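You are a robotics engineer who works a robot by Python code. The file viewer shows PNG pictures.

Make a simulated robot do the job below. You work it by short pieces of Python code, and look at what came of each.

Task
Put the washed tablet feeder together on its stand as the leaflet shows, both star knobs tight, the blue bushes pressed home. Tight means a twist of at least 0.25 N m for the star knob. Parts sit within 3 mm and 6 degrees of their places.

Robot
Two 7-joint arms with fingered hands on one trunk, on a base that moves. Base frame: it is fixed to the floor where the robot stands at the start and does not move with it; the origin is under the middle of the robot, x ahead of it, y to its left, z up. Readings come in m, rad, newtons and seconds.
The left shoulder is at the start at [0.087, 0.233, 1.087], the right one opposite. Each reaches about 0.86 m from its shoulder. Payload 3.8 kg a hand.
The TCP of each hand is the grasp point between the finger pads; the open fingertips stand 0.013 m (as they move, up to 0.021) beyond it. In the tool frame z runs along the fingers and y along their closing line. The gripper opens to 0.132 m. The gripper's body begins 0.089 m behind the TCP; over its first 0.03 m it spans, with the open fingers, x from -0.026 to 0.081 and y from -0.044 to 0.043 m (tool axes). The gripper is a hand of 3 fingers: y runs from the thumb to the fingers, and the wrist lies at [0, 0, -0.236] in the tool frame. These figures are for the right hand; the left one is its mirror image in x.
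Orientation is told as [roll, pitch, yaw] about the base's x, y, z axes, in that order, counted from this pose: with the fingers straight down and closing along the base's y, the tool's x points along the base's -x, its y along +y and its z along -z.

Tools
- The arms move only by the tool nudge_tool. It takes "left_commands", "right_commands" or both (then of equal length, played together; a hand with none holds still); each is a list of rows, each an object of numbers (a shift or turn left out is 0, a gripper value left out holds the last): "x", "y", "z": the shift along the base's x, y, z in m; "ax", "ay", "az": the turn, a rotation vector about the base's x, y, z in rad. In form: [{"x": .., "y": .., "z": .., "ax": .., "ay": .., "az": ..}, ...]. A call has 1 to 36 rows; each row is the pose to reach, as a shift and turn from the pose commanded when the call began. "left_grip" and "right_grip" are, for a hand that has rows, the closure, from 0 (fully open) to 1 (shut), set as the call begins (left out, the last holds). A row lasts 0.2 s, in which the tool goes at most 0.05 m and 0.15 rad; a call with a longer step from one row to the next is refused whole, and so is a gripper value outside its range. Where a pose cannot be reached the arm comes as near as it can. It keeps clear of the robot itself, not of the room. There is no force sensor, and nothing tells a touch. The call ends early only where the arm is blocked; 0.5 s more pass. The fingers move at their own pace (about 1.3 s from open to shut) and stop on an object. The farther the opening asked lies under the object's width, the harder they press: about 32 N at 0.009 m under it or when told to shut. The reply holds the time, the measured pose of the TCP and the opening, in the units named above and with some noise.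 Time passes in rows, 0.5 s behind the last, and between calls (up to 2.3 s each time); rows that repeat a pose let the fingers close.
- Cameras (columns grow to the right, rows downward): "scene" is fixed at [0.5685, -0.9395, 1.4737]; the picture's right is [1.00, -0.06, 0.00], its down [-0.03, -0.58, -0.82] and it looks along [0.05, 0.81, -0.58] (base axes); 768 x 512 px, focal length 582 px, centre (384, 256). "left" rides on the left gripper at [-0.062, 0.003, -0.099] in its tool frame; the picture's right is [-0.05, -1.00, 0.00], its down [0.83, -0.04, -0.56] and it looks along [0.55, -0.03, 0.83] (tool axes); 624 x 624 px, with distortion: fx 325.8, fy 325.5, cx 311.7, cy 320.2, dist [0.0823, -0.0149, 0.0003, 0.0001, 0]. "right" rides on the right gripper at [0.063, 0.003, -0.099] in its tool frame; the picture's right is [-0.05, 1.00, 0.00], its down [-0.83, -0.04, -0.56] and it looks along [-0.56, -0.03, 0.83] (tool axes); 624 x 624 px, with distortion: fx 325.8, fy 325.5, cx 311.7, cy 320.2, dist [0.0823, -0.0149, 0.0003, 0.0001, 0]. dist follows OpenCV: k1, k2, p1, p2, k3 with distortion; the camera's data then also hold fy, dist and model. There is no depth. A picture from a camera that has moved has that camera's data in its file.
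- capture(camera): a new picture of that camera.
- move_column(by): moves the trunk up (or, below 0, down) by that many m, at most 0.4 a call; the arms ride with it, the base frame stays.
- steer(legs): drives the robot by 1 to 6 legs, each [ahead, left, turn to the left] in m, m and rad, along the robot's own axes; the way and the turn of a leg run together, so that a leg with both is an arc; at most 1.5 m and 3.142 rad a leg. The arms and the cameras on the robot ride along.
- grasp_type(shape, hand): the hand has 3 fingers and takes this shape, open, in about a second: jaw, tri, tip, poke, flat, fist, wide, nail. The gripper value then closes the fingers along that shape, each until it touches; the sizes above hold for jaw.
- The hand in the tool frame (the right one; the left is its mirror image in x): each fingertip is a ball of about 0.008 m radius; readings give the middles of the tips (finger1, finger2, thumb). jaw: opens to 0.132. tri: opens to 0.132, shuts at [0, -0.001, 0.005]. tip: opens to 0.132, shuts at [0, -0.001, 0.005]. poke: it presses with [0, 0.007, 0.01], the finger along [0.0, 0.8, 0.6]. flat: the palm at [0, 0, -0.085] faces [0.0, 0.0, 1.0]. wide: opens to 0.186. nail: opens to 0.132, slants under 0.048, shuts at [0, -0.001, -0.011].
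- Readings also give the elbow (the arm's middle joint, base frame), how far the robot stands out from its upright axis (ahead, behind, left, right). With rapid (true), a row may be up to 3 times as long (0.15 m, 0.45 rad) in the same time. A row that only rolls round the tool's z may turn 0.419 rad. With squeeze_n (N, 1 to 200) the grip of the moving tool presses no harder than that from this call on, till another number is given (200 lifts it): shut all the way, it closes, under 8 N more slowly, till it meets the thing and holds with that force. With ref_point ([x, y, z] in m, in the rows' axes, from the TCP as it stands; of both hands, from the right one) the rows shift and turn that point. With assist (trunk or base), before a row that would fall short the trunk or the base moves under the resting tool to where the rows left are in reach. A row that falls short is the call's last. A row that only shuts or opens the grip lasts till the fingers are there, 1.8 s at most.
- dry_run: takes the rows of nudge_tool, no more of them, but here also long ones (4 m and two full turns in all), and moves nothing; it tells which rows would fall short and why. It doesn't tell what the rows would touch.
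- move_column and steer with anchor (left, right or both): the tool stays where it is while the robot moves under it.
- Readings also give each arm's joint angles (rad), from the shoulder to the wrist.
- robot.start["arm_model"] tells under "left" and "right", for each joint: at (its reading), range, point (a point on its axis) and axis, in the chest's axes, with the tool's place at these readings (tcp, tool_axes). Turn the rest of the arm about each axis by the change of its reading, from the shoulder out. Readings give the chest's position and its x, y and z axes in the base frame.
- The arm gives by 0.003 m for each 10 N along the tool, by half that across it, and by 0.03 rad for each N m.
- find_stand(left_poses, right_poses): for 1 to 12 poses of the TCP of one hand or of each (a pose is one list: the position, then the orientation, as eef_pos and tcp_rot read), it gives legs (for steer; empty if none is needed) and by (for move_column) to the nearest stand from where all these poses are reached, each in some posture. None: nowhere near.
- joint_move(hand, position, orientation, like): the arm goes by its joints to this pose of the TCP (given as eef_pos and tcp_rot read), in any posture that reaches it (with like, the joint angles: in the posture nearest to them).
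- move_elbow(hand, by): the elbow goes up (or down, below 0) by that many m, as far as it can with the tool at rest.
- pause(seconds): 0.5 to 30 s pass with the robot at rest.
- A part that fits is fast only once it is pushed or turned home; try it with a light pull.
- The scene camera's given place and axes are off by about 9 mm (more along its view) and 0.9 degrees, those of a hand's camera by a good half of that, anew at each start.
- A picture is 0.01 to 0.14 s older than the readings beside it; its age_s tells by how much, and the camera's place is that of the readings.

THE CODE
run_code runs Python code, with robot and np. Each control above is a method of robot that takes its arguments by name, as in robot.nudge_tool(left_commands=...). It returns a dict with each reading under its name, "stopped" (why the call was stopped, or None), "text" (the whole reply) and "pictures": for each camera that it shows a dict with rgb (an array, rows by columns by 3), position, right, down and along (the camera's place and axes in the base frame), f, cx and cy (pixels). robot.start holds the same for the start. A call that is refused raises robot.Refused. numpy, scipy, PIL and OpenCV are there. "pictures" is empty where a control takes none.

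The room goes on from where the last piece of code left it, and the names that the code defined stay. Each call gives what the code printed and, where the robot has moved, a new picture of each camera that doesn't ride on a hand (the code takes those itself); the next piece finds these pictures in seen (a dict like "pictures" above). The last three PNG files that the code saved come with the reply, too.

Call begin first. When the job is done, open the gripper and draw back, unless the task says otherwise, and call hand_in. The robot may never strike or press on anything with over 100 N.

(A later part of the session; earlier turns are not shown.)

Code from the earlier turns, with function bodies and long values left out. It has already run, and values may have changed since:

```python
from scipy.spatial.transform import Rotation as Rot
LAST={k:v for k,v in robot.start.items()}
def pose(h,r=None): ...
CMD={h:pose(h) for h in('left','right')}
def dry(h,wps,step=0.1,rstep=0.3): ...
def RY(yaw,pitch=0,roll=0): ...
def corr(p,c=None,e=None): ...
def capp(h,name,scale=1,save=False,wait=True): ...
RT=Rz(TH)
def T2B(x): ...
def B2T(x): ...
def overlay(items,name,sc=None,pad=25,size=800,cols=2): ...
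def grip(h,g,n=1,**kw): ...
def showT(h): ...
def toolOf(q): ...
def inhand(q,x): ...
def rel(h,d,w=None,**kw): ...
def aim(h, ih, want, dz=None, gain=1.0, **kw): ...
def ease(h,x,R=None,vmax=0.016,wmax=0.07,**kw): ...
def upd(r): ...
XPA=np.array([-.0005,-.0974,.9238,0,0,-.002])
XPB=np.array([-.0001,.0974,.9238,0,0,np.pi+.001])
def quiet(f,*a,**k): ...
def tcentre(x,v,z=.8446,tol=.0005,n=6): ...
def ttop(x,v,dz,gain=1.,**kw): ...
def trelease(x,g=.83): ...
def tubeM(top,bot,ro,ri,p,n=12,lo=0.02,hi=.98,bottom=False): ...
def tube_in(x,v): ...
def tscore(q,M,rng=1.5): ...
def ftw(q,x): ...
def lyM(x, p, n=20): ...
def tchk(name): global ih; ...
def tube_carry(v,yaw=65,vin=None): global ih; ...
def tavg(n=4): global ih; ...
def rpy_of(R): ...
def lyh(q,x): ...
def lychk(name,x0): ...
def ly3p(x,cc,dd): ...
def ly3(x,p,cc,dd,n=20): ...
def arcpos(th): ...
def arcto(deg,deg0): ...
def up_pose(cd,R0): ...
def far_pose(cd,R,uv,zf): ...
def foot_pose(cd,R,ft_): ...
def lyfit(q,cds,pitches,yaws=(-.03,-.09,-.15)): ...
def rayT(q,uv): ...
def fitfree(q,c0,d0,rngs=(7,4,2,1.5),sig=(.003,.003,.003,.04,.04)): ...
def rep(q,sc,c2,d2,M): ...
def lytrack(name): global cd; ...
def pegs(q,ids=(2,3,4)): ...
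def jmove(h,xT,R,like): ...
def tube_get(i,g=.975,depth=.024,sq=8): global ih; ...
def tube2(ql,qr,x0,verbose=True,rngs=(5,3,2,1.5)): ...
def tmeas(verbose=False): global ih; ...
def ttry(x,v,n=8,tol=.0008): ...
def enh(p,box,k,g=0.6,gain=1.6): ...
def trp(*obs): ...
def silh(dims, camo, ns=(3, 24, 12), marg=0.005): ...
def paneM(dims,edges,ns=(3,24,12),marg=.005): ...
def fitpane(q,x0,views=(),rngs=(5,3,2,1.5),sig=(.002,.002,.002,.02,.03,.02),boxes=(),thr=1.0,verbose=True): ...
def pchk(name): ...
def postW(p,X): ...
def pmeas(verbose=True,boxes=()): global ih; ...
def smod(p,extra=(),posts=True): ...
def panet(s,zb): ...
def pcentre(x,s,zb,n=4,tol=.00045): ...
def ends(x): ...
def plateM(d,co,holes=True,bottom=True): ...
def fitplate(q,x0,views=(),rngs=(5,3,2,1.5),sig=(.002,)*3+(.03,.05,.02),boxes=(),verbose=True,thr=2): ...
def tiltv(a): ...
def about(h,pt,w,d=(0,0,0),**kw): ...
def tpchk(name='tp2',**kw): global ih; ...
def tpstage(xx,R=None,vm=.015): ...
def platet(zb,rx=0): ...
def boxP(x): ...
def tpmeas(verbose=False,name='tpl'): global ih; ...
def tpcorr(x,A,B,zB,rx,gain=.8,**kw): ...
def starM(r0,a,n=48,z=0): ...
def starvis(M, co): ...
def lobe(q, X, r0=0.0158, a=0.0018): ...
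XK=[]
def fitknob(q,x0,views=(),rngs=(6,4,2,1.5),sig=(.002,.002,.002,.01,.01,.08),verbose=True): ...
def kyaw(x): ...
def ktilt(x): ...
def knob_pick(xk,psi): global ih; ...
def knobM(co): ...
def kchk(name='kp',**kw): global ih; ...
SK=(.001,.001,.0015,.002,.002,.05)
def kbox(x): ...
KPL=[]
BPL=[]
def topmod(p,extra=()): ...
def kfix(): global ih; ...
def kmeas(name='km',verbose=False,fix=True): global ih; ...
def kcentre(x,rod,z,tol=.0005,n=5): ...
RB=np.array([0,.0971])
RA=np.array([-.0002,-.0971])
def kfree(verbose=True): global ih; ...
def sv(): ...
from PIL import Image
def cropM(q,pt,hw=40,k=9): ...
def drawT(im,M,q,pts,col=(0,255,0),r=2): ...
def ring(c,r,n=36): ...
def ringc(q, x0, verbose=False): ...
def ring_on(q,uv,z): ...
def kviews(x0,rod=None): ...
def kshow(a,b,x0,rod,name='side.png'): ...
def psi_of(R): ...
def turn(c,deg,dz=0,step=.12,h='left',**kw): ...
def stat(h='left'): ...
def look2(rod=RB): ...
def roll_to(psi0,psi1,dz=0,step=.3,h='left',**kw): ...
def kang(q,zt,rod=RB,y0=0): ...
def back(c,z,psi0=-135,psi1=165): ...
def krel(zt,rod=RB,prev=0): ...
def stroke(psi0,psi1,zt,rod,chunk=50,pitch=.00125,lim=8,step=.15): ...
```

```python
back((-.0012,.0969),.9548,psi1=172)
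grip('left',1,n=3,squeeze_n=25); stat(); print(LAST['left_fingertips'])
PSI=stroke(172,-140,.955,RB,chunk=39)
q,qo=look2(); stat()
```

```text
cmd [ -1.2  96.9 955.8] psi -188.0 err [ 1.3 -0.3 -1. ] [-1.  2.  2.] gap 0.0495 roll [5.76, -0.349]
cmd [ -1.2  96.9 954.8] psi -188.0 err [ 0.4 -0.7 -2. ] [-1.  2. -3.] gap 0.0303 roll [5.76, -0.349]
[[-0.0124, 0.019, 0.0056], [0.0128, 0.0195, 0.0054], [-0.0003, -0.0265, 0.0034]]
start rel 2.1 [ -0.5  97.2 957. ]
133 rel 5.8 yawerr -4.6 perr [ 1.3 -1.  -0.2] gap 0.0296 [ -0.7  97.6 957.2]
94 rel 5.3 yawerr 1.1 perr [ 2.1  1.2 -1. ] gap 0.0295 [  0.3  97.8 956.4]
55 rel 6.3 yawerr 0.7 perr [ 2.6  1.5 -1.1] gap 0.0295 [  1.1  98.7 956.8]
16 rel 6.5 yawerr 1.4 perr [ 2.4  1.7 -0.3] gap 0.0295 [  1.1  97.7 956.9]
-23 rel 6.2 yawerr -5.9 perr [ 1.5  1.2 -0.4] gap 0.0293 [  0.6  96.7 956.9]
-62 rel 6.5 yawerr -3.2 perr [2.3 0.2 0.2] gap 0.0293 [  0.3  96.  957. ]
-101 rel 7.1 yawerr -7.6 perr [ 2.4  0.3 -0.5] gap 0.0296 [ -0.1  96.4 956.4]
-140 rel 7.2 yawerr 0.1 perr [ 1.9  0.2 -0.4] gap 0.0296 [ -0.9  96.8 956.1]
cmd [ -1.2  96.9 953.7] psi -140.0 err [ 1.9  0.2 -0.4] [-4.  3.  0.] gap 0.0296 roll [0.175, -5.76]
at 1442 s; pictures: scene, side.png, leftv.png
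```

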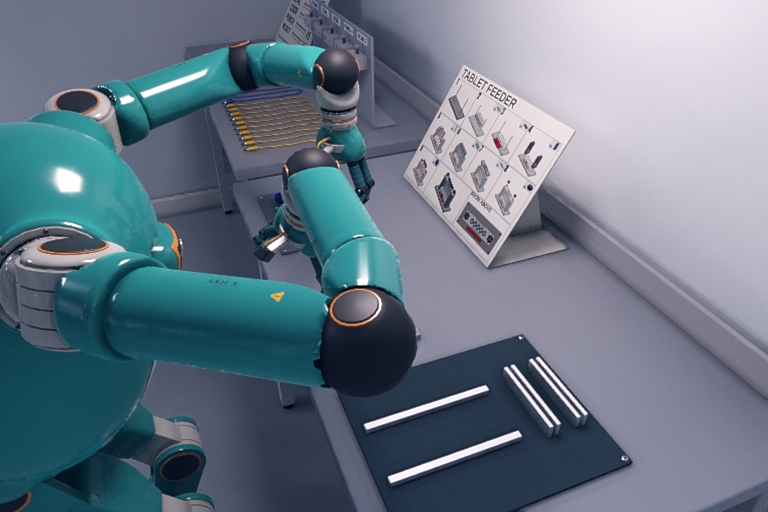

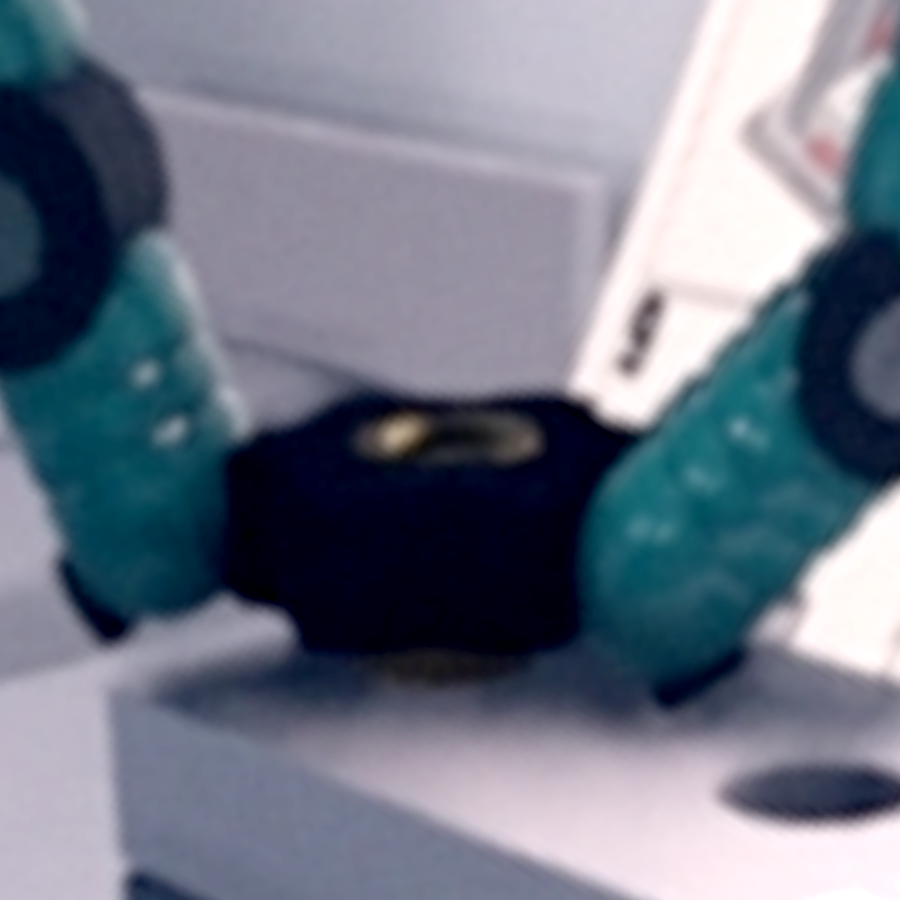

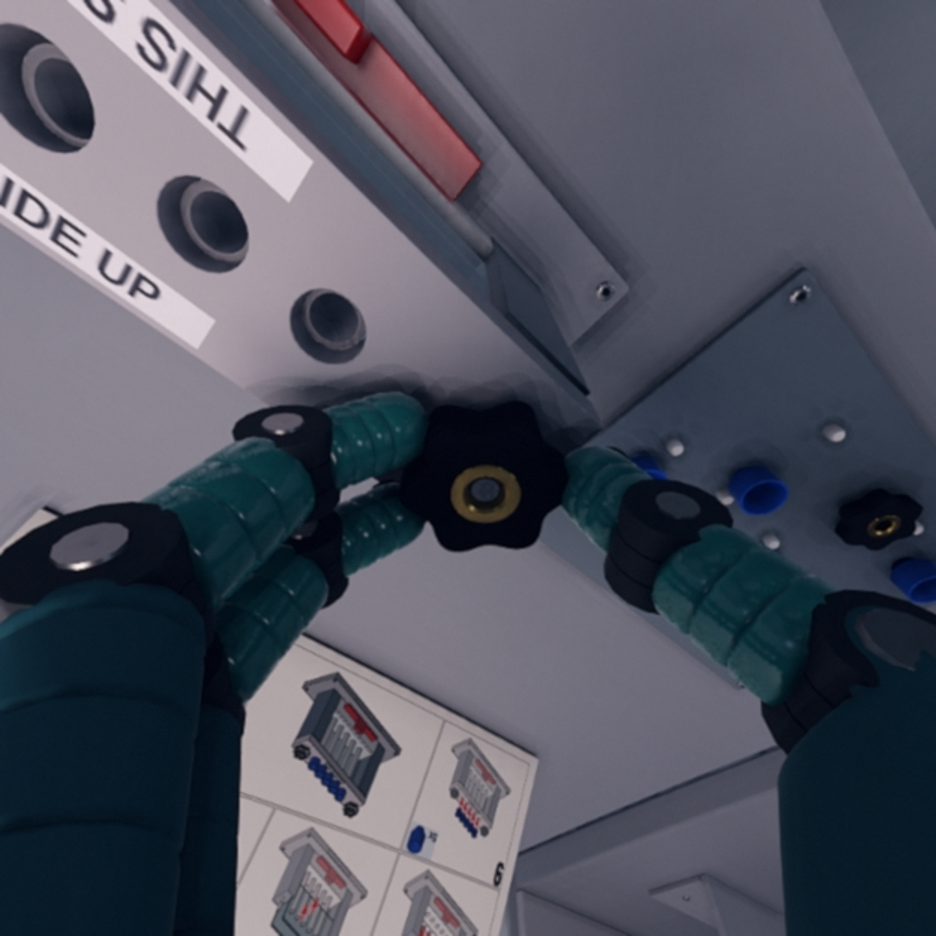

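```python
back((-.0012,.0969),.9552,psi0=-140,psi1=167)
grip('left',1,n=3,squeeze_n=200); stat(); print(LAST['left_fingertips'])
PSI=stroke(167,-133,.954,RB,chunk=20,pitch=.0006)
q,qo=look2(); stat()
```

```text
cmd [ -1.2  96.9 956.2] psi -193.0 err [1.5 0.1 2.2] [1. 4. 1.] gap 0.0494 roll [5.585, -0.349]
cmd [ -1.2  96.9 955.2] psi -193.0 err [0.8 1.6 0.6] [-1.  4.  0.] gap 0.0305 roll [5.585, -0.349]
[[-0.012, 0.0209, 0.0052], [0.0119, 0.0221, 0.0048], [0.0001, -0.0242, 0.0038]]
start rel -0.7 [ -0.9  97.7 956.1]
147 rel -0.2 yawerr 5.0 perr [1.2 1.8 0.4] gap 0.0305 [ -0.9  97.5 955.4]
127 rel -0.5 yawerr 5.1 perr [1.2 2.  0.5] gap 0.0305 [ -0.6  97.5 955.2]
107 rel 2.3 yawerr 2.2 perr [ 2.2 -0.2  0.5] gap 0.0303 [ -0.3  97.7 955.5]
87 rel 5.4 yawerr 2.2 perr [ 2.4 -0.8  0.7] gap 0.0302 [ -0.2  98.5 955.7]
67 rel 5.9 yawerr 5.3 perr [2.8 0.4 0.3] gap 0.0301 [  0.3  98.7 955.5]
47 rel 8.6 yawerr 4.4 perr [2.1 0.1 0.2] gap 0.0299 [  0.9  98.6 955.9]
cmd [ -1.2  96.9 955. ] psi 47.0 err [1.4 0.4 0.6] [ 5. -1.  4.] gap 0.0299 roll [3.491, -2.443]
at 1458 s; pictures: scene, side.png, leftv.png
```

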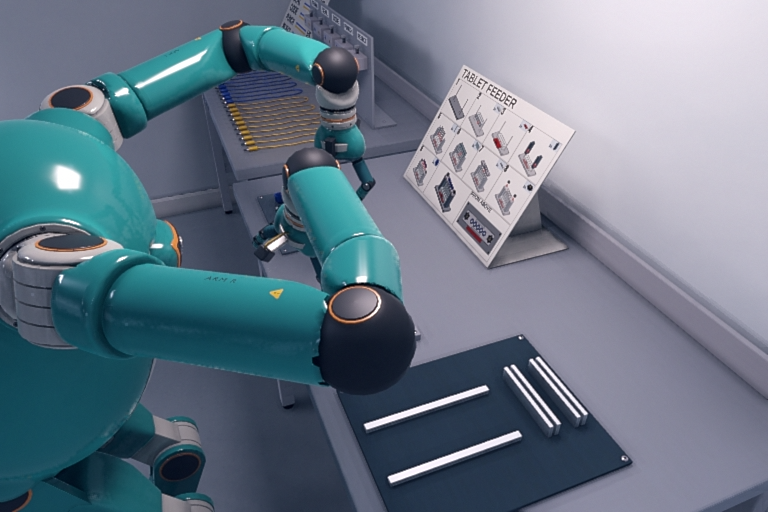

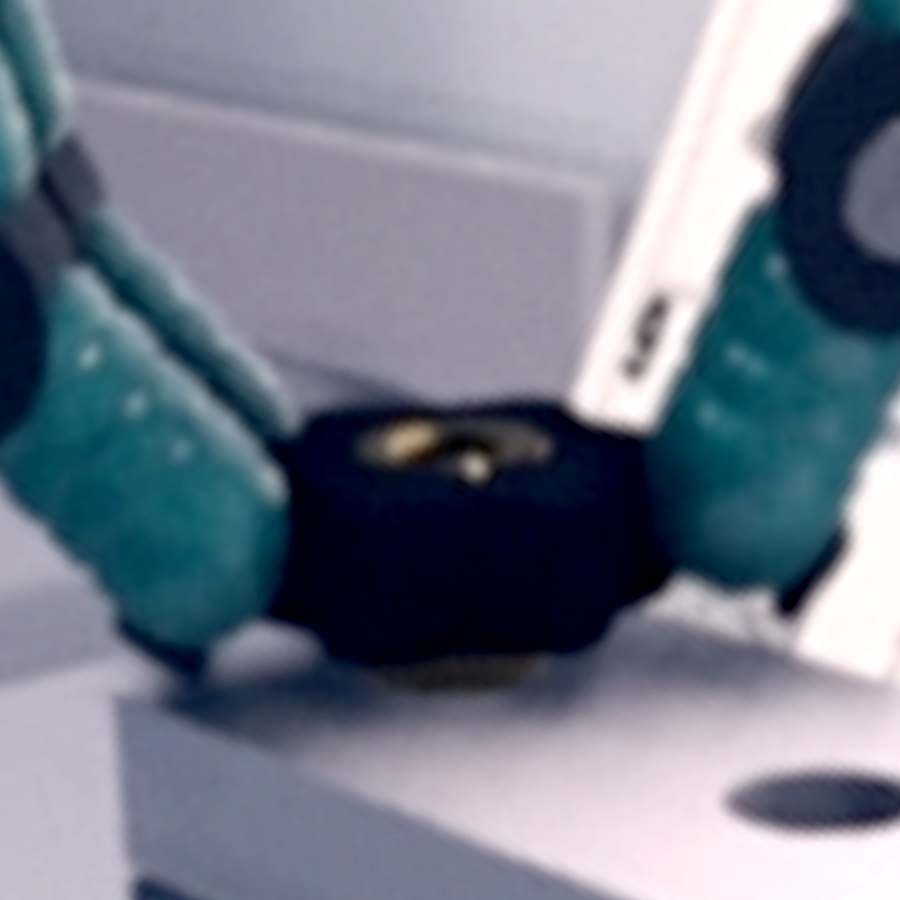

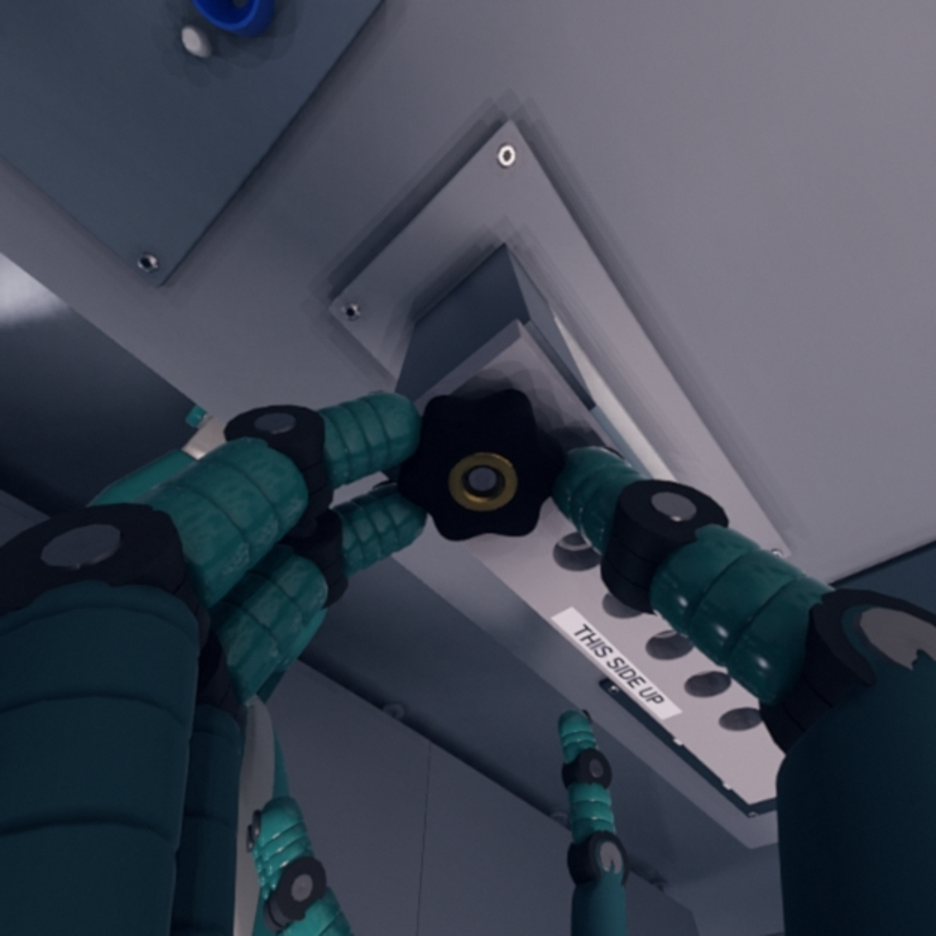

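```python
PSI=stroke(47,-133,.954,RB,chunk=15,pitch=.0006,lim=20,step=.1)
q,qo=look2(); stat()
```

```text
start rel 8.4 [  0.7  98.8 956.1]
32 rel 9.5 yawerr 5.2 perr [1.3 0.5 0.6] gap 0.0299 [  0.9  98.6 956. ]
17 rel 11.4 yawerr 10.0 perr [1.  0.2 0.4] gap 0.0294 [  0.8  98.2 955.7]
2 rel 13.4 yawerr 12.8 perr [ 0.1 -0.3  1.4] gap 0.0295 [  1.1  97.5 955.9]
-13 rel 15.3 yawerr 9.6 perr [-0.1  0.2  1.3] gap 0.0295 [  1.7  96.9 956.4]
-28 rel 17.2 yawerr 15.4 perr [-0.9 -0.1  0.6] gap 0.0295 [  1.6  96.7 955.1]
-43 rel 19.0 yawerr 18.2 perr [-1.   0.5  0.5] gap 0.0297 [  0.7  95.8 955.6]
cmd [ -1.2  96.9 954.8] psi -43.0 err [-1.   0.5  0.5] [ 1.  1. 17.] gap 0.0297 roll [1.92, -4.014]
at 1465 s; pictures: scene, side.png, leftv.png
```

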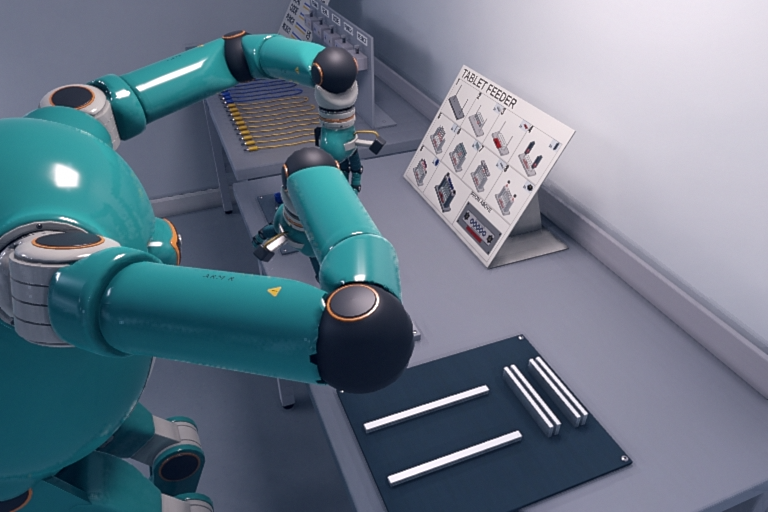

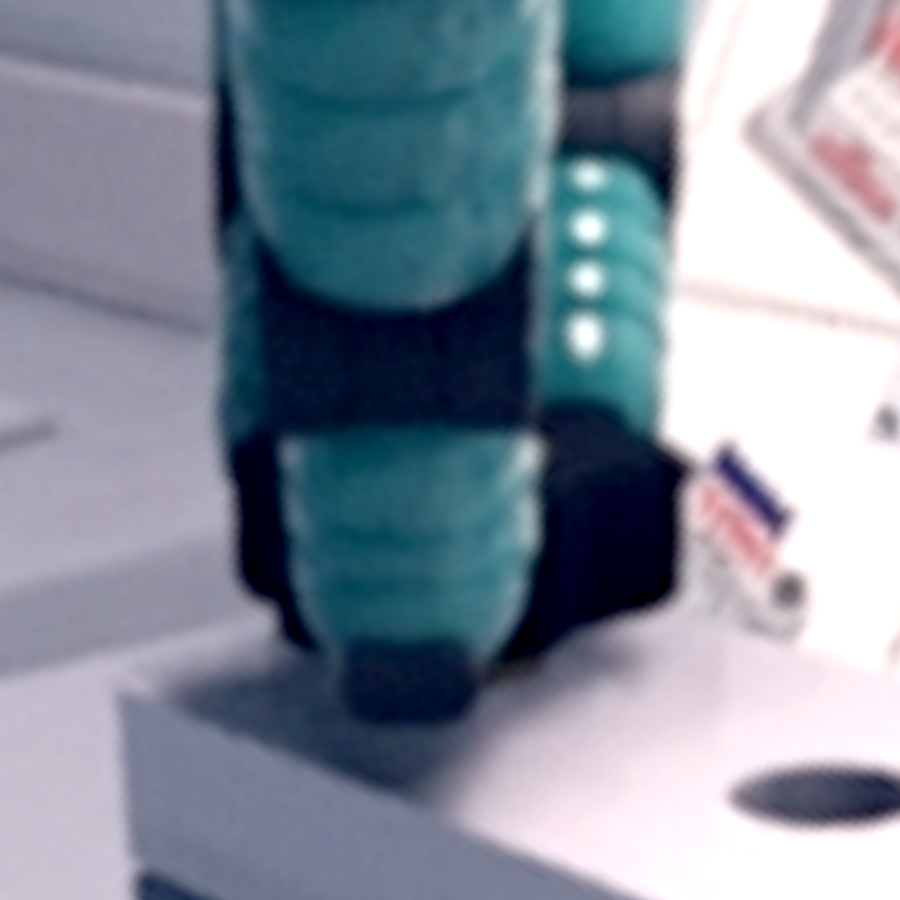

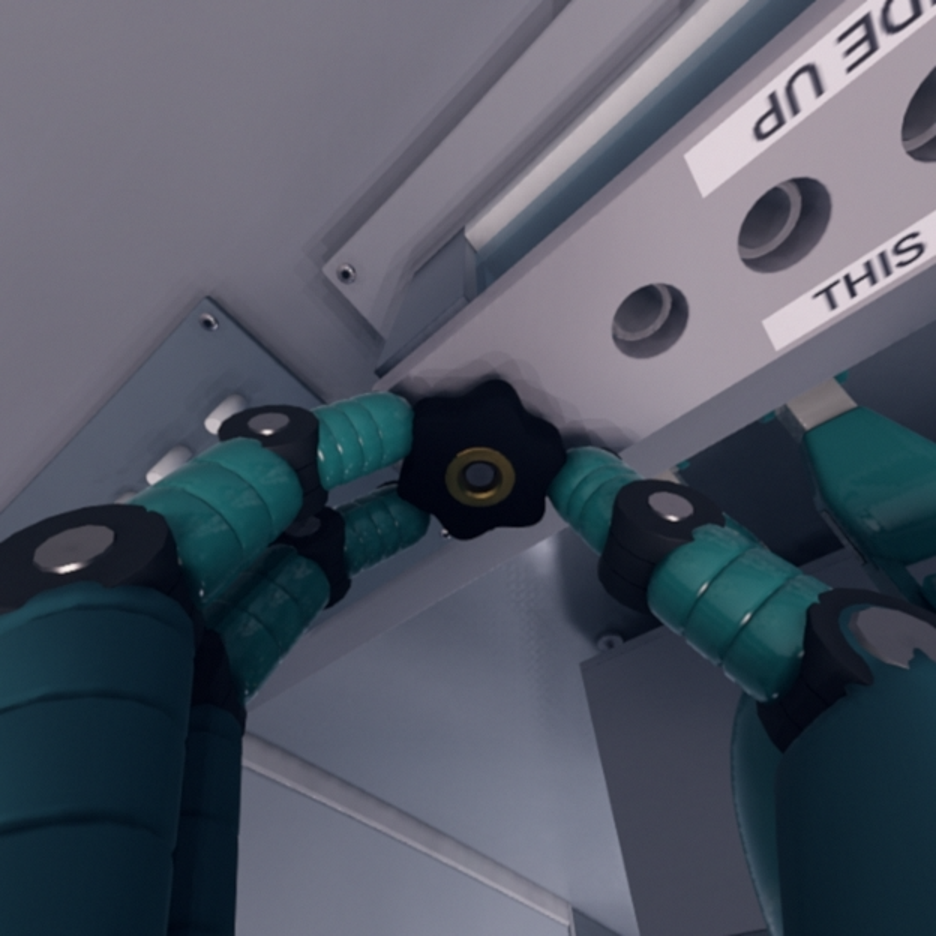

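```python
def yawerr(n=4,h='left'):
    E=[]
    for i in range(n):
        upd(robot.pause(seconds=.5)); pp,R=pose(h); E.append((RT.T@Rot.from_matrix(R@CMD[h][1].T).as_rotvec())[2]*1000)
    return np.round(E,1), np.array(LAST[h+'_joint angles'])
print(yawerr())
d,ps,x=krel(.954,RB,19); print(d,ps,kyaw(x))
grip('left',.62,n=3)
print(yawerr())
d,ps,x=krel(.954,RB,19); print(d,ps,kyaw(x))
q,qo=look2(); stat()
```

```text
(array([17.2, 17.2, 17.2, 17.2]), array([ 1.946,  0.932, -1.161,  1.803, -1.421,  1.695, -0.993]))
19.30710159700567 -42.32388172256797 66.9832198744377
(array([1.2, 1.2, 1.2, 1.2]), array([ 1.944,  0.93 , -1.161,  1.801, -1.424,  1.693, -1.009]))
20.8609843769826 -43.00021935596356 67.86076502101903
cmd [ -1.2  96.9 954.8] psi -43.0 err [ 0.2  0.8 -1.5] [-1.  2.  1.] gap 0.0516 roll [1.92, -4.014]
at 1471 s; pictures: scene, side.png, leftv.png
```

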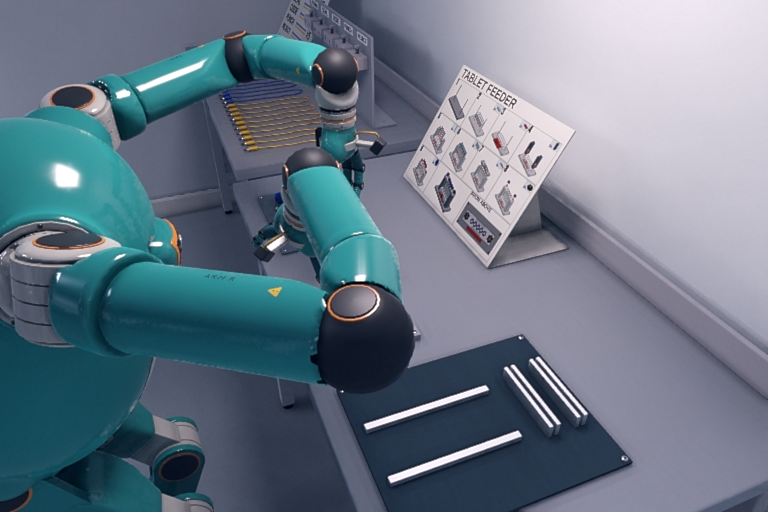

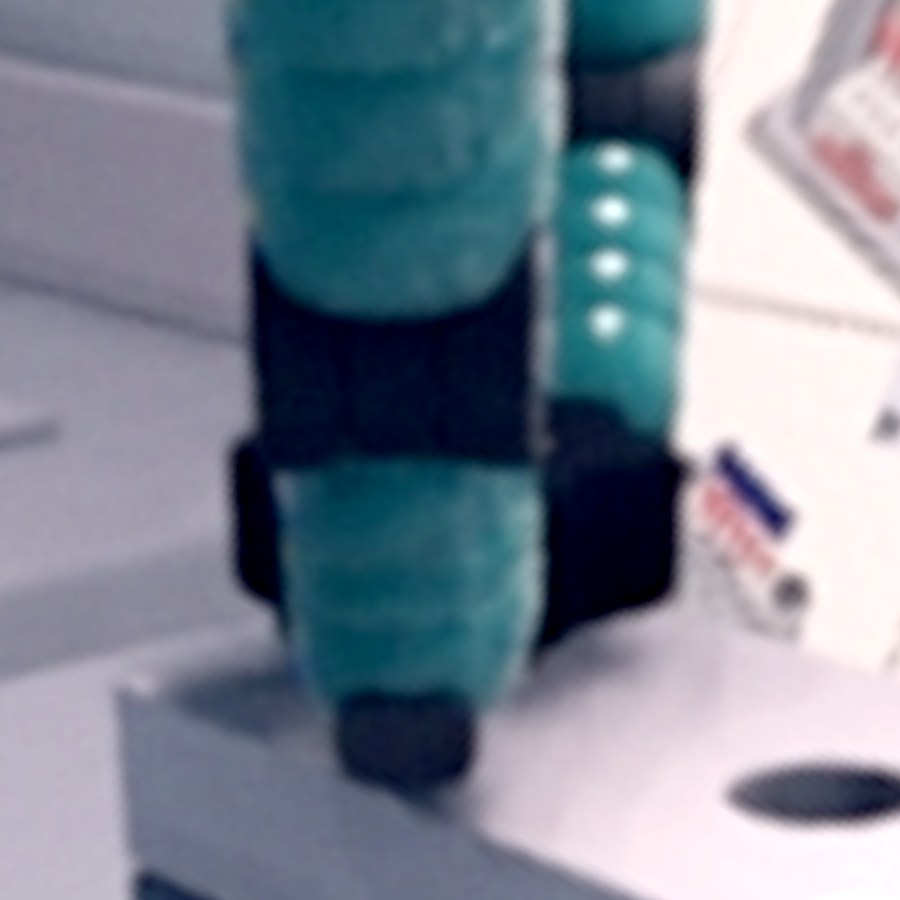

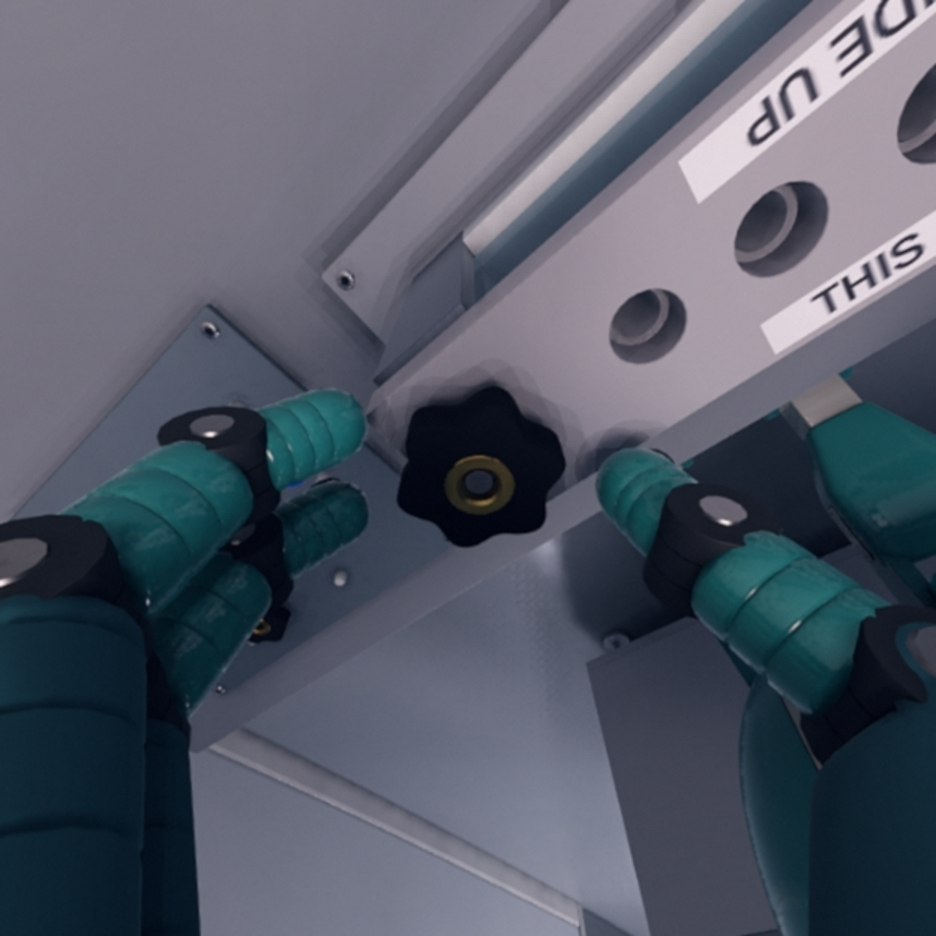

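```python
quiet(ease,'left',(-.001,.097,1.0),vmax=.015)
print(XK, kyaw(XK[1]))
quiet(ease,'left',(-.03,.20,1.01),RY(20),vmax=.03,wmax=.14)
stat(); print(LAST['left_joint angles'])
dry('right',[(T2B((-.125,-.13,.93)),RY(28,-10,25)),(T2B((-.125,-.229,.93)),RY(28,-10,25))])
for ps in (-36,24,84):
    dry('left',[(T2B((-.0655,.339,.90)),RY(ps)),(T2B((-.0655,.339,.82)),RY(ps))])
```

```text
[array([-0.0852,  0.2305,  0.8237,  0.1034,  0.0164,  0.0018]), array([-0.0656,  0.3391,  0.8217,  0.9838,  0.0169,  0.0018])] 0.5277205272092201
cmd [ -30.  200. 1010.] psi 20.0 err [ 0.8 -0.6  0.3] [-3. -5.  1.] gap 0.0516 roll [2.967, -3.142]
[2.005, 1.278, -1.136, 1.962, -1.255, 1.73, -0.045]
at 1476 s; pictures: scene
```

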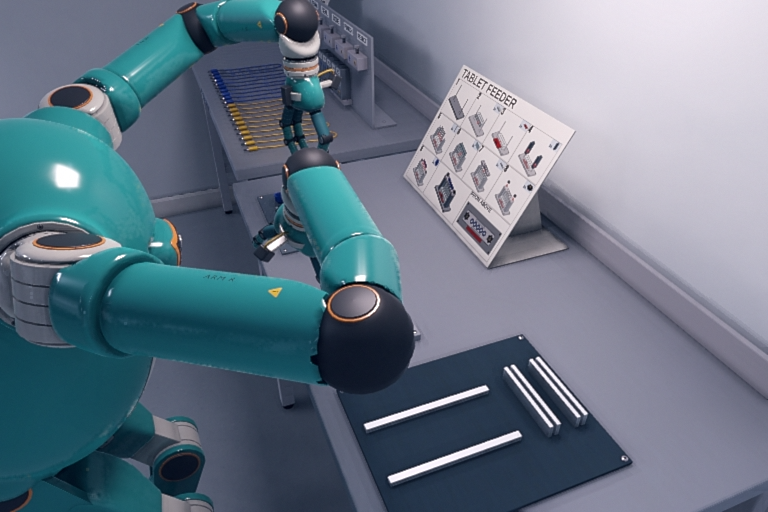

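```python
print(dry('right',[(T2B((-.125,-.13,.93)),RY(28,-10,25)),(T2B((-.125,-.229,.93)),RY(28,-10,25))]))
print(dry('left',[(T2B((-.0655,.339,.95)),RY(100)),(T2B((-.0655,.339,.82)),RY(100))]))
quiet(ease,'left',(-.0655,.339,.95),RY(100),vmax=.03,wmax=.14,grip=.655); stat()
quiet(ease,'left',(-.0655,.339,.86),vmax=.02); upd(robot.pause(seconds=.6)); stat()
q=corr(capp('left','kp')); x=fitknob(q,np.r_[XK[1][:3],0,0,XK[1][3]],sig=(.002,.002,.001,.003,.003,.08)); print(np.round(x*1000,1))
overlay(fitknob.ov,'ov.png',900,120)
Image.fromarray(q['rgb']).resize((936,936),Image.BICUBIC).save('leftv.png')
```

```text
every row is in reach
right fingertips at the last pose, as now bent (base frame): [[0.471, -0.319, 0.952], [0.487, -0.302, 0.956], [0.583, -0.398, 0.894]]
every row is in reach
left fingertips at the last pose, as now bent (base frame): [[0.385, 0.2, 0.816], [0.395, 0.178, 0.816], [0.45, 0.22, 0.817]]
cmd [-65.5 339.  950. ] psi -260.0 err [ 1.7 -0.3 -1.1] [ 4. -5. -2.] gap 0.0454 roll [4.014, -1.92]
cmd [-65.5 339.  860. ] psi -260.0 err [0.8 0.5 0.5] [ 4. -7. -5.] gap 0.0453 roll [4.014, -1.92]
n 57 med 0.24 in 0.95 x mm [-0.2  1.   3.4  1.2  0.5 -2. ] sd [0.09 0.36 0.6  3.69 3.07 7.39]
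[-65.8 340.1 825.1   1.3  -0.2 981.8]
at 1482 s; pictures: scene, ov.png.png, leftv.png
```

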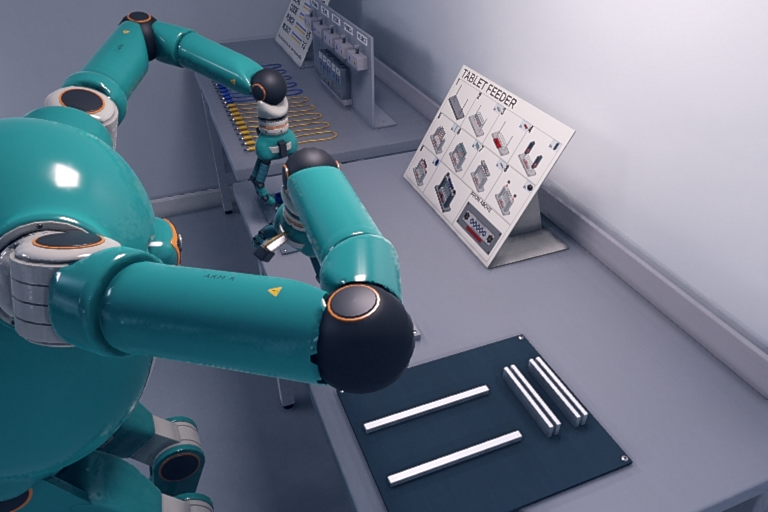

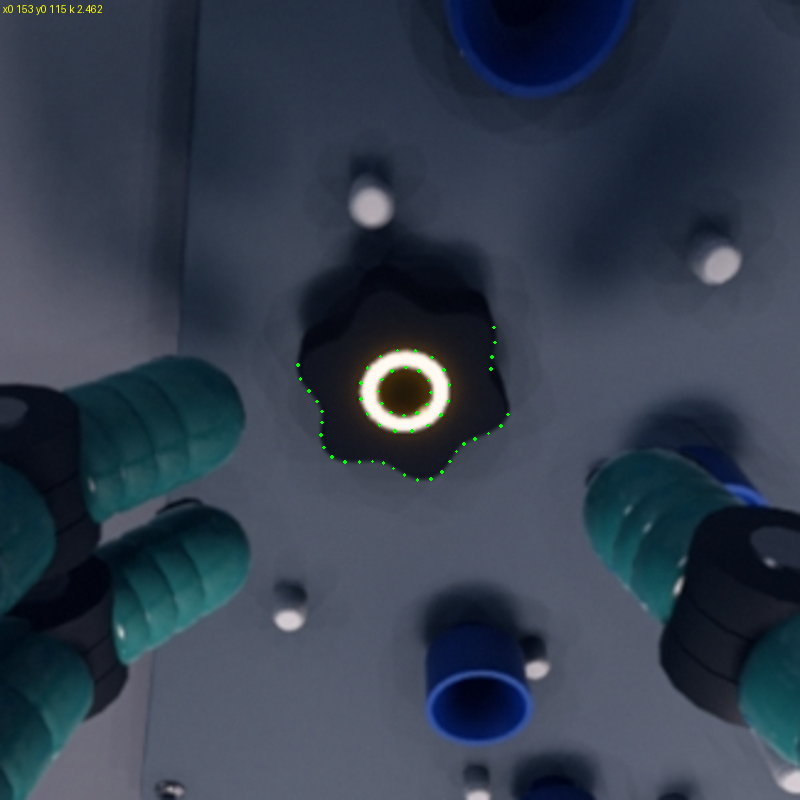

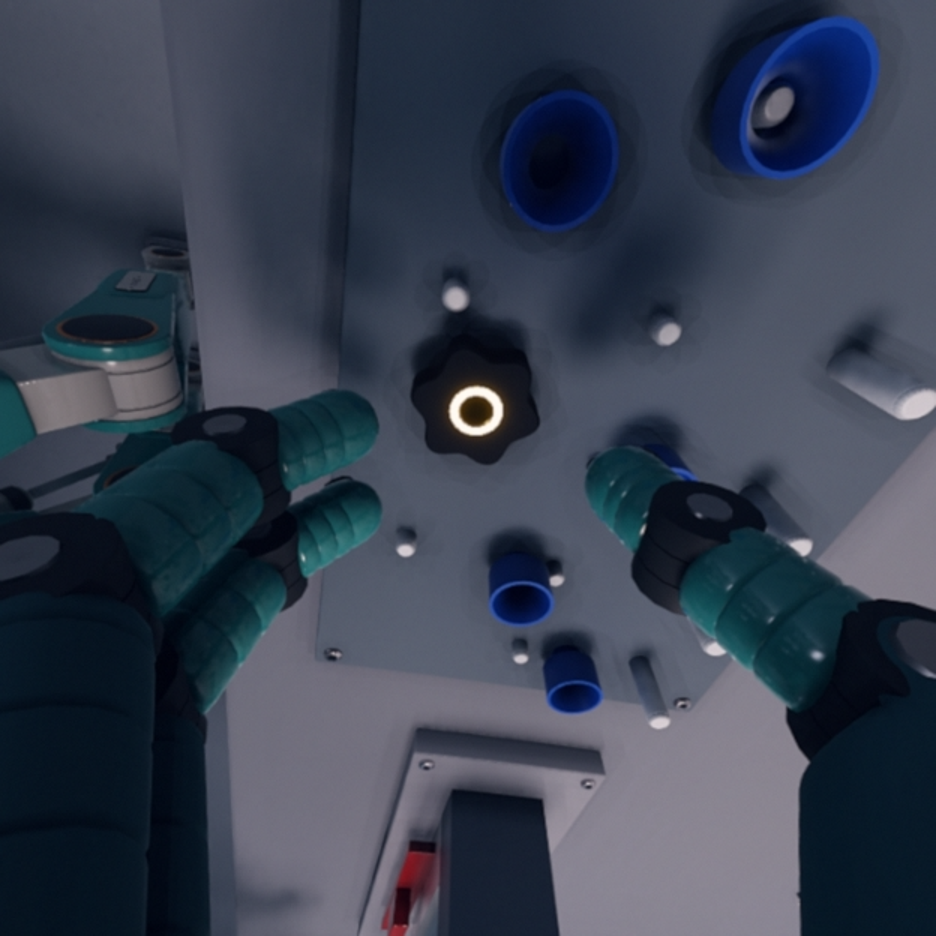

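```python
XK2=np.r_[XK[1][:3],0,0,XK[1][3]]; SZ=(.002,.002,.0001,.003,.003,.08)
x=fitknob(q,XK2,sig=SZ,verbose=False); print(np.round(x*1000,1))
xT=x[:3]-RT.T@CMD['left'][1]@np.array([0,.0012,-.0012])
quiet(ease,'left',xT+[0,0,.005],vmax=.008); upd(robot.pause(seconds=.6))
for k in range(2):
    q=corr(capp('left','kp',wait=False)); x=fitknob(q,np.r_[x[:2],XK2[2:]],sig=SZ,verbose=False); ih=inhand(q,x); print(np.round(x*1000,1),np.round(ih[0]*1000,1)); stat()
    quiet(aim,'left',ih,(0,.0012,-.0012),gain=.9,step=.002); upd(robot.pause(seconds=.6))
q=corr(capp('left','kp',wait=False)); x=fitknob(q,np.r_[x[:2],XK2[2:]],sig=SZ,verbose=False); ih=inhand(q,x); print(np.round(x*1000,1),np.round(ih[0]*1000,1)); stat()
Image.fromarray(q['rgb']).resize((936,936),Image.BICUBIC).save('leftv.png')
```

```text
[-65.8 340.1 825.1   1.3  -0.2 981.8]
[-65.8 340.5 823.9  20.  -10.2 981.4] [0.2 1.9 5.4]
cmd [-64.6 340.3 828.9] psi -260.0 err [0.8 0.4 0.8] [ 4. -5. -4.] gap 0.0453 roll [4.014, -1.92]
[-65.9 339.5 823.3   3.3  -0.9 980.5] [0.8 1.3 0. ]
cmd [-65.2 340.1 822.9] psi -260.0 err [0.5 0.6 0.5] [ 4. -5. -4.] gap 0.0453 roll [4.014, -1.92]
[-65.6 339.8 823.3   2.8  -0.7 980.9] [-0.   0.9 -1.2]
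cmd [-65.2 339.3 821.8] psi -260.0 err [ 1.  -0.4  1.1] [ 4. -5. -4.] gap 0.0453 roll [4.014, -1.92]
at 1487 s; pictures: scene, leftv.png
```

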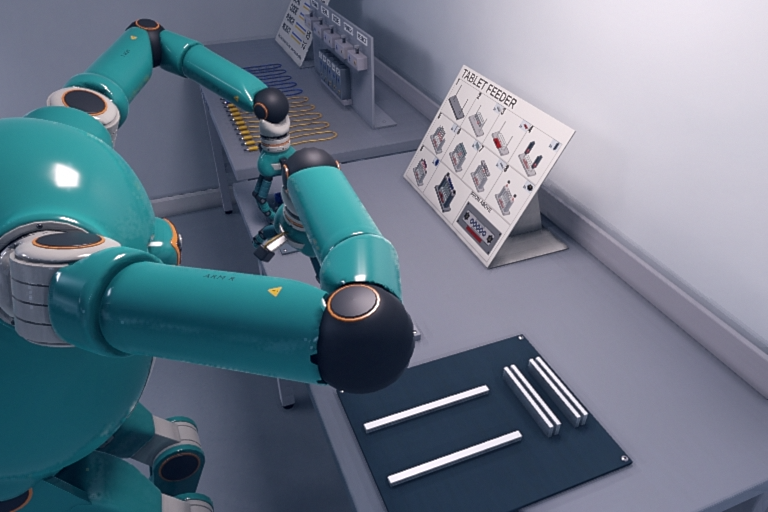

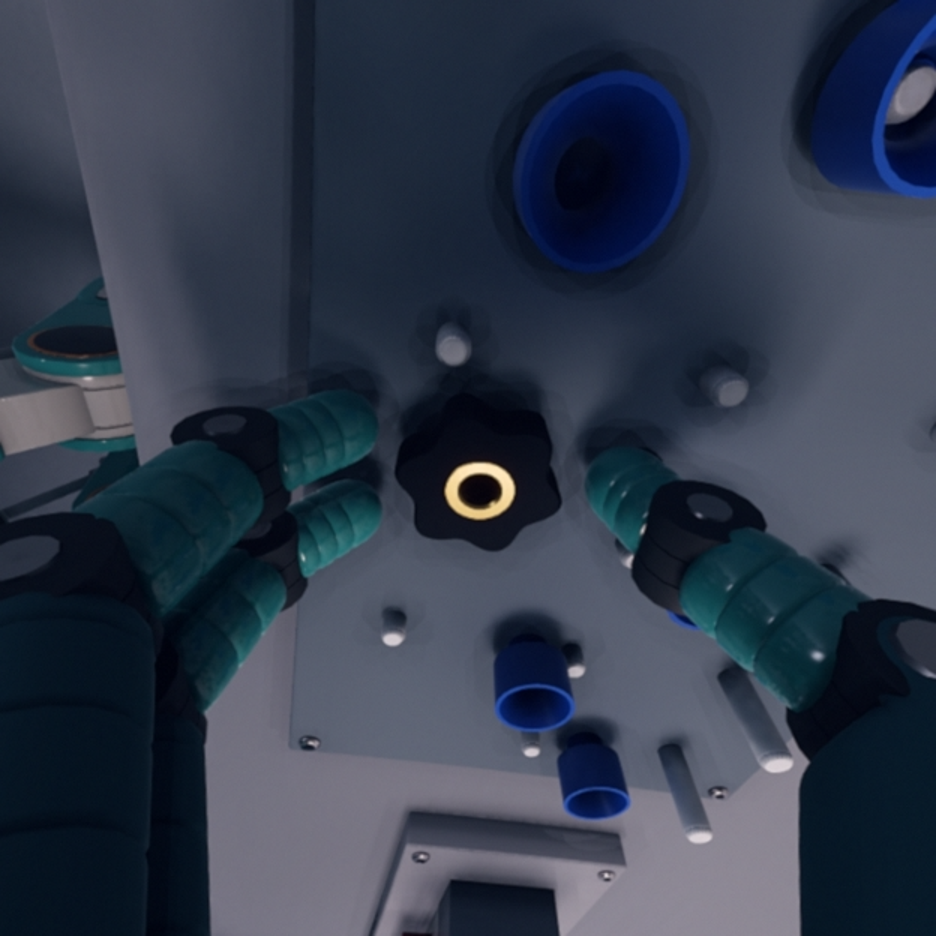

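```python
quiet(rel,'left',(0.0001,-.0007,-.0015),step=.002); stat()
grip('left',1,n=3,squeeze_n=22); stat(); print(LAST['left_fingertips'])
quiet(kchk,'kp',sig=SK)
quiet(rel,'left',(0,0,.006),step=.002); x=kchk('kp',sig=SK)
quiet(ease,'left',B2T(CMD['left'][0])+[0,0,.03],vmax=.008); x=kchk('kp',sig=SK)
Image.fromarray(kchk.q['rgb']).resize((936,936),Image.BICUBIC).save('leftv.png')
```

```text
cmd [-65.1 338.6 820.3] psi -260.0 err [ 0.7 -0.8  0.4] [ 5. -3. -4.] gap 0.0453 roll [4.014, -1.92]
cmd [-65.1 338.6 820.3] psi -260.0 err [ 0.9 -0.8 -0. ] [ 5. -8. -3.] gap 0.0307 roll [4.014, -1.92]
[[-0.0119, 0.023, 0.0051], [0.012, 0.0221, 0.0053], [0.0003, -0.0222, 0.0033]]
pos [-66.5 339.9 830.2] tilt [  3. -33.] yaw 56.6 ih [-1.2  2.3 -3.4] gap 0.0305
pos [-67.  341.1 861. ] tilt [  2. -32.] yaw 56.7 ih [-1.1  2.2 -3.2] gap 0.0305
at 1495 s; pictures: scene, leftv.png
```

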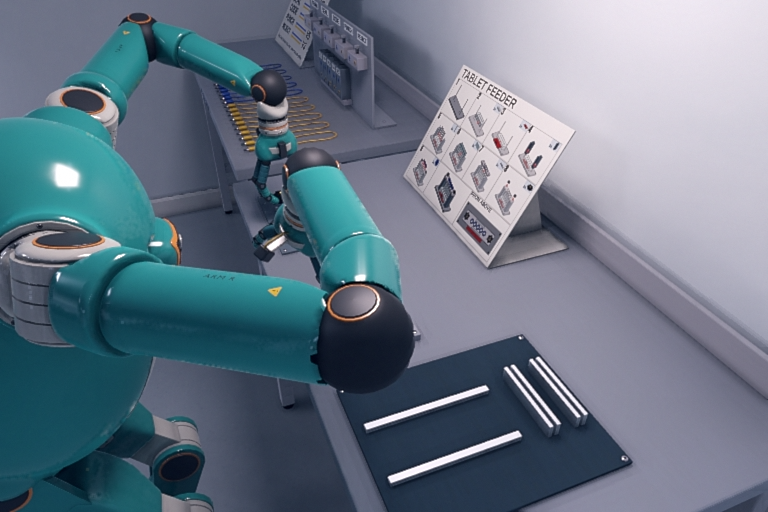

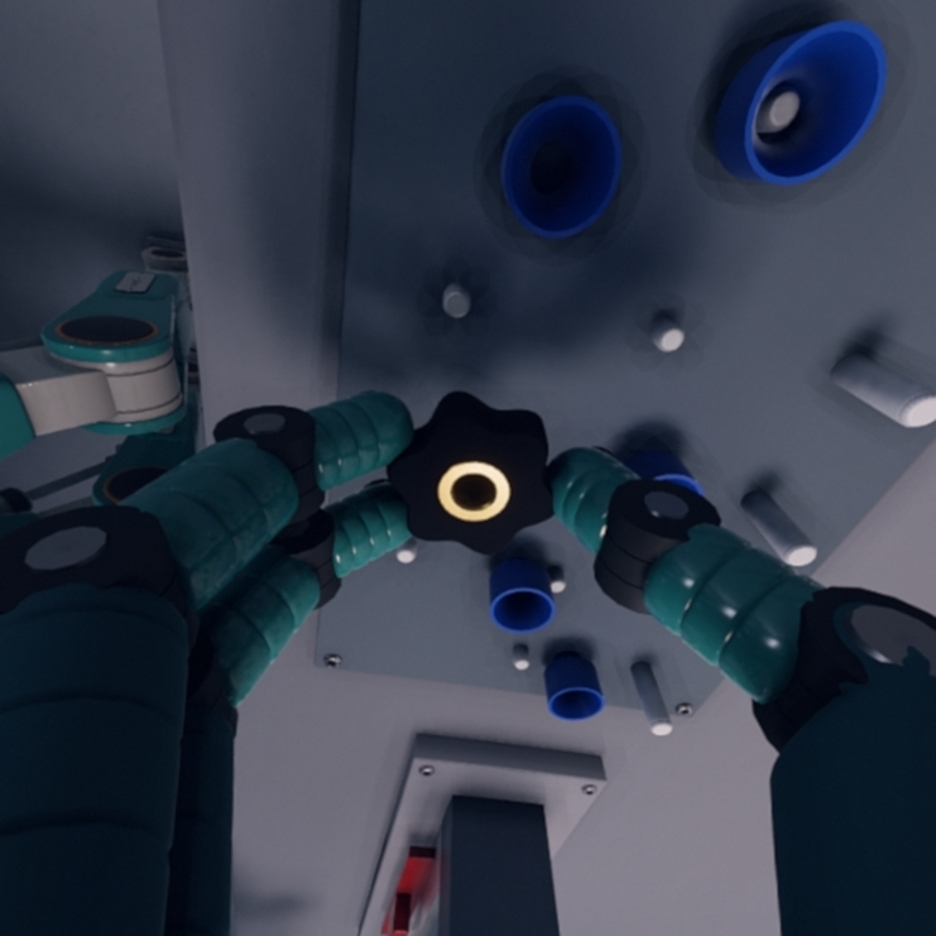

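```python
quiet(ease,'right',(-.125,-.229,.93),RY(28,-10,25),vmax=.03); showT('right')
x=kchk('kp',sig=SK)
quiet(ease,'left',(-.04,.30,.93),vmax=.018); x=kchk('kp',sig=SK)
quiet(ease,'left',(-.0,.19,.99),vmax=.018); x=kchk('kp',sig=SK)
print(dry('left',[(T2B((0,-.097,.99)),RY(100)),(T2B((0,-.097,.953)),RY(100))]))
```

```text
right T [-0.1252 -0.2292  0.9292] cmd [-0.125 -0.229  0.93 ] rot err [ 0.     0.003 -0.001] gap 0.1321 tips [[12.2, 74.2, 6.5], [-12.1, 73.4, 6.4], [-0.1, -75.0, 3.5]]
pos [-66.7 340.9 860.7] tilt [  2. -32.] yaw 57.0 ih [-0.8  2.  -3. ] gap 0.0303
pos [-42.5 301.5 933.5] tilt [  4. -31.] yaw 56.8 ih [-0.7  2.  -2.9] gap 0.0303
pos [ -0.2 190.  992.4] tilt [ 3. 17.] yaw 56.0 ih [-0.6  1.3 -2.6] gap 0.0293
every row is in reach
left fingertips at the last pose, as now bent (base frame): [[0.587, -0.192, 0.95], [0.598, -0.213, 0.949], [0.632, -0.182, 0.95]]
at 1506 s; pictures: scene
```

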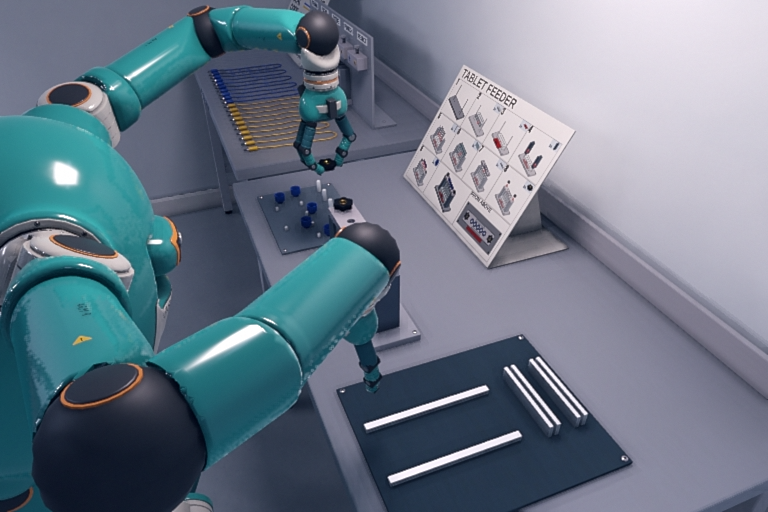

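```python
quiet(ease,'left',(0,.04,.99),vmax=.018); x=kchk('kp',sig=SK)
quiet(ease,'left',(0.001,-.097,.985),RY(90),vmax=.018); x=kchk('kp',sig=SK)
quiet(ease,'left',(0.001,-.097,.971),vmax=.008); x=kchk('kp',sig=SK); stat(); print(LAST['left_joint angles'])
print(XPA if 'XPA' in globals() else None, XPB, len(KPL),len(BPL))
q,qo=look2(RA)
Image.fromarray(qo['rgb']).resize((936,936),Image.BICUBIC).save('rightv.png')
```

```text
pos [ -0.8  41.7 993.9] tilt [-0. 22.] yaw 55.7 ih [-1.4  1.3 -3.4] gap 0.0294
pos [  1.  -95.1 989.7] tilt [ 8. 20.] yaw 45.6 ih [-1.3  1.2 -3.4] gap 0.0294
pos [ -0.2 -95.7 974.9] tilt [ 9. 19.] yaw 45.0 ih [-0.9  1.9 -3. ] gap 0.0292
cmd [  1. -97. 971.] psi -270.0 err [1.7 0.1 1.2] [ 5. -6.  5.] gap 0.0292 roll [4.363, -2.269]
[2.211, 0.384, -1.304, 1.267, -1.37, 1.646, 1.367]
[-0.0005 -0.0974  0.9238  0.      0.     -0.002 ] [-0.0001  0.0974  0.9238  0.      0.      3.1426] 0 0
at 1517 s; pictures: scene, side.png, leftv.png, rightv.png
```

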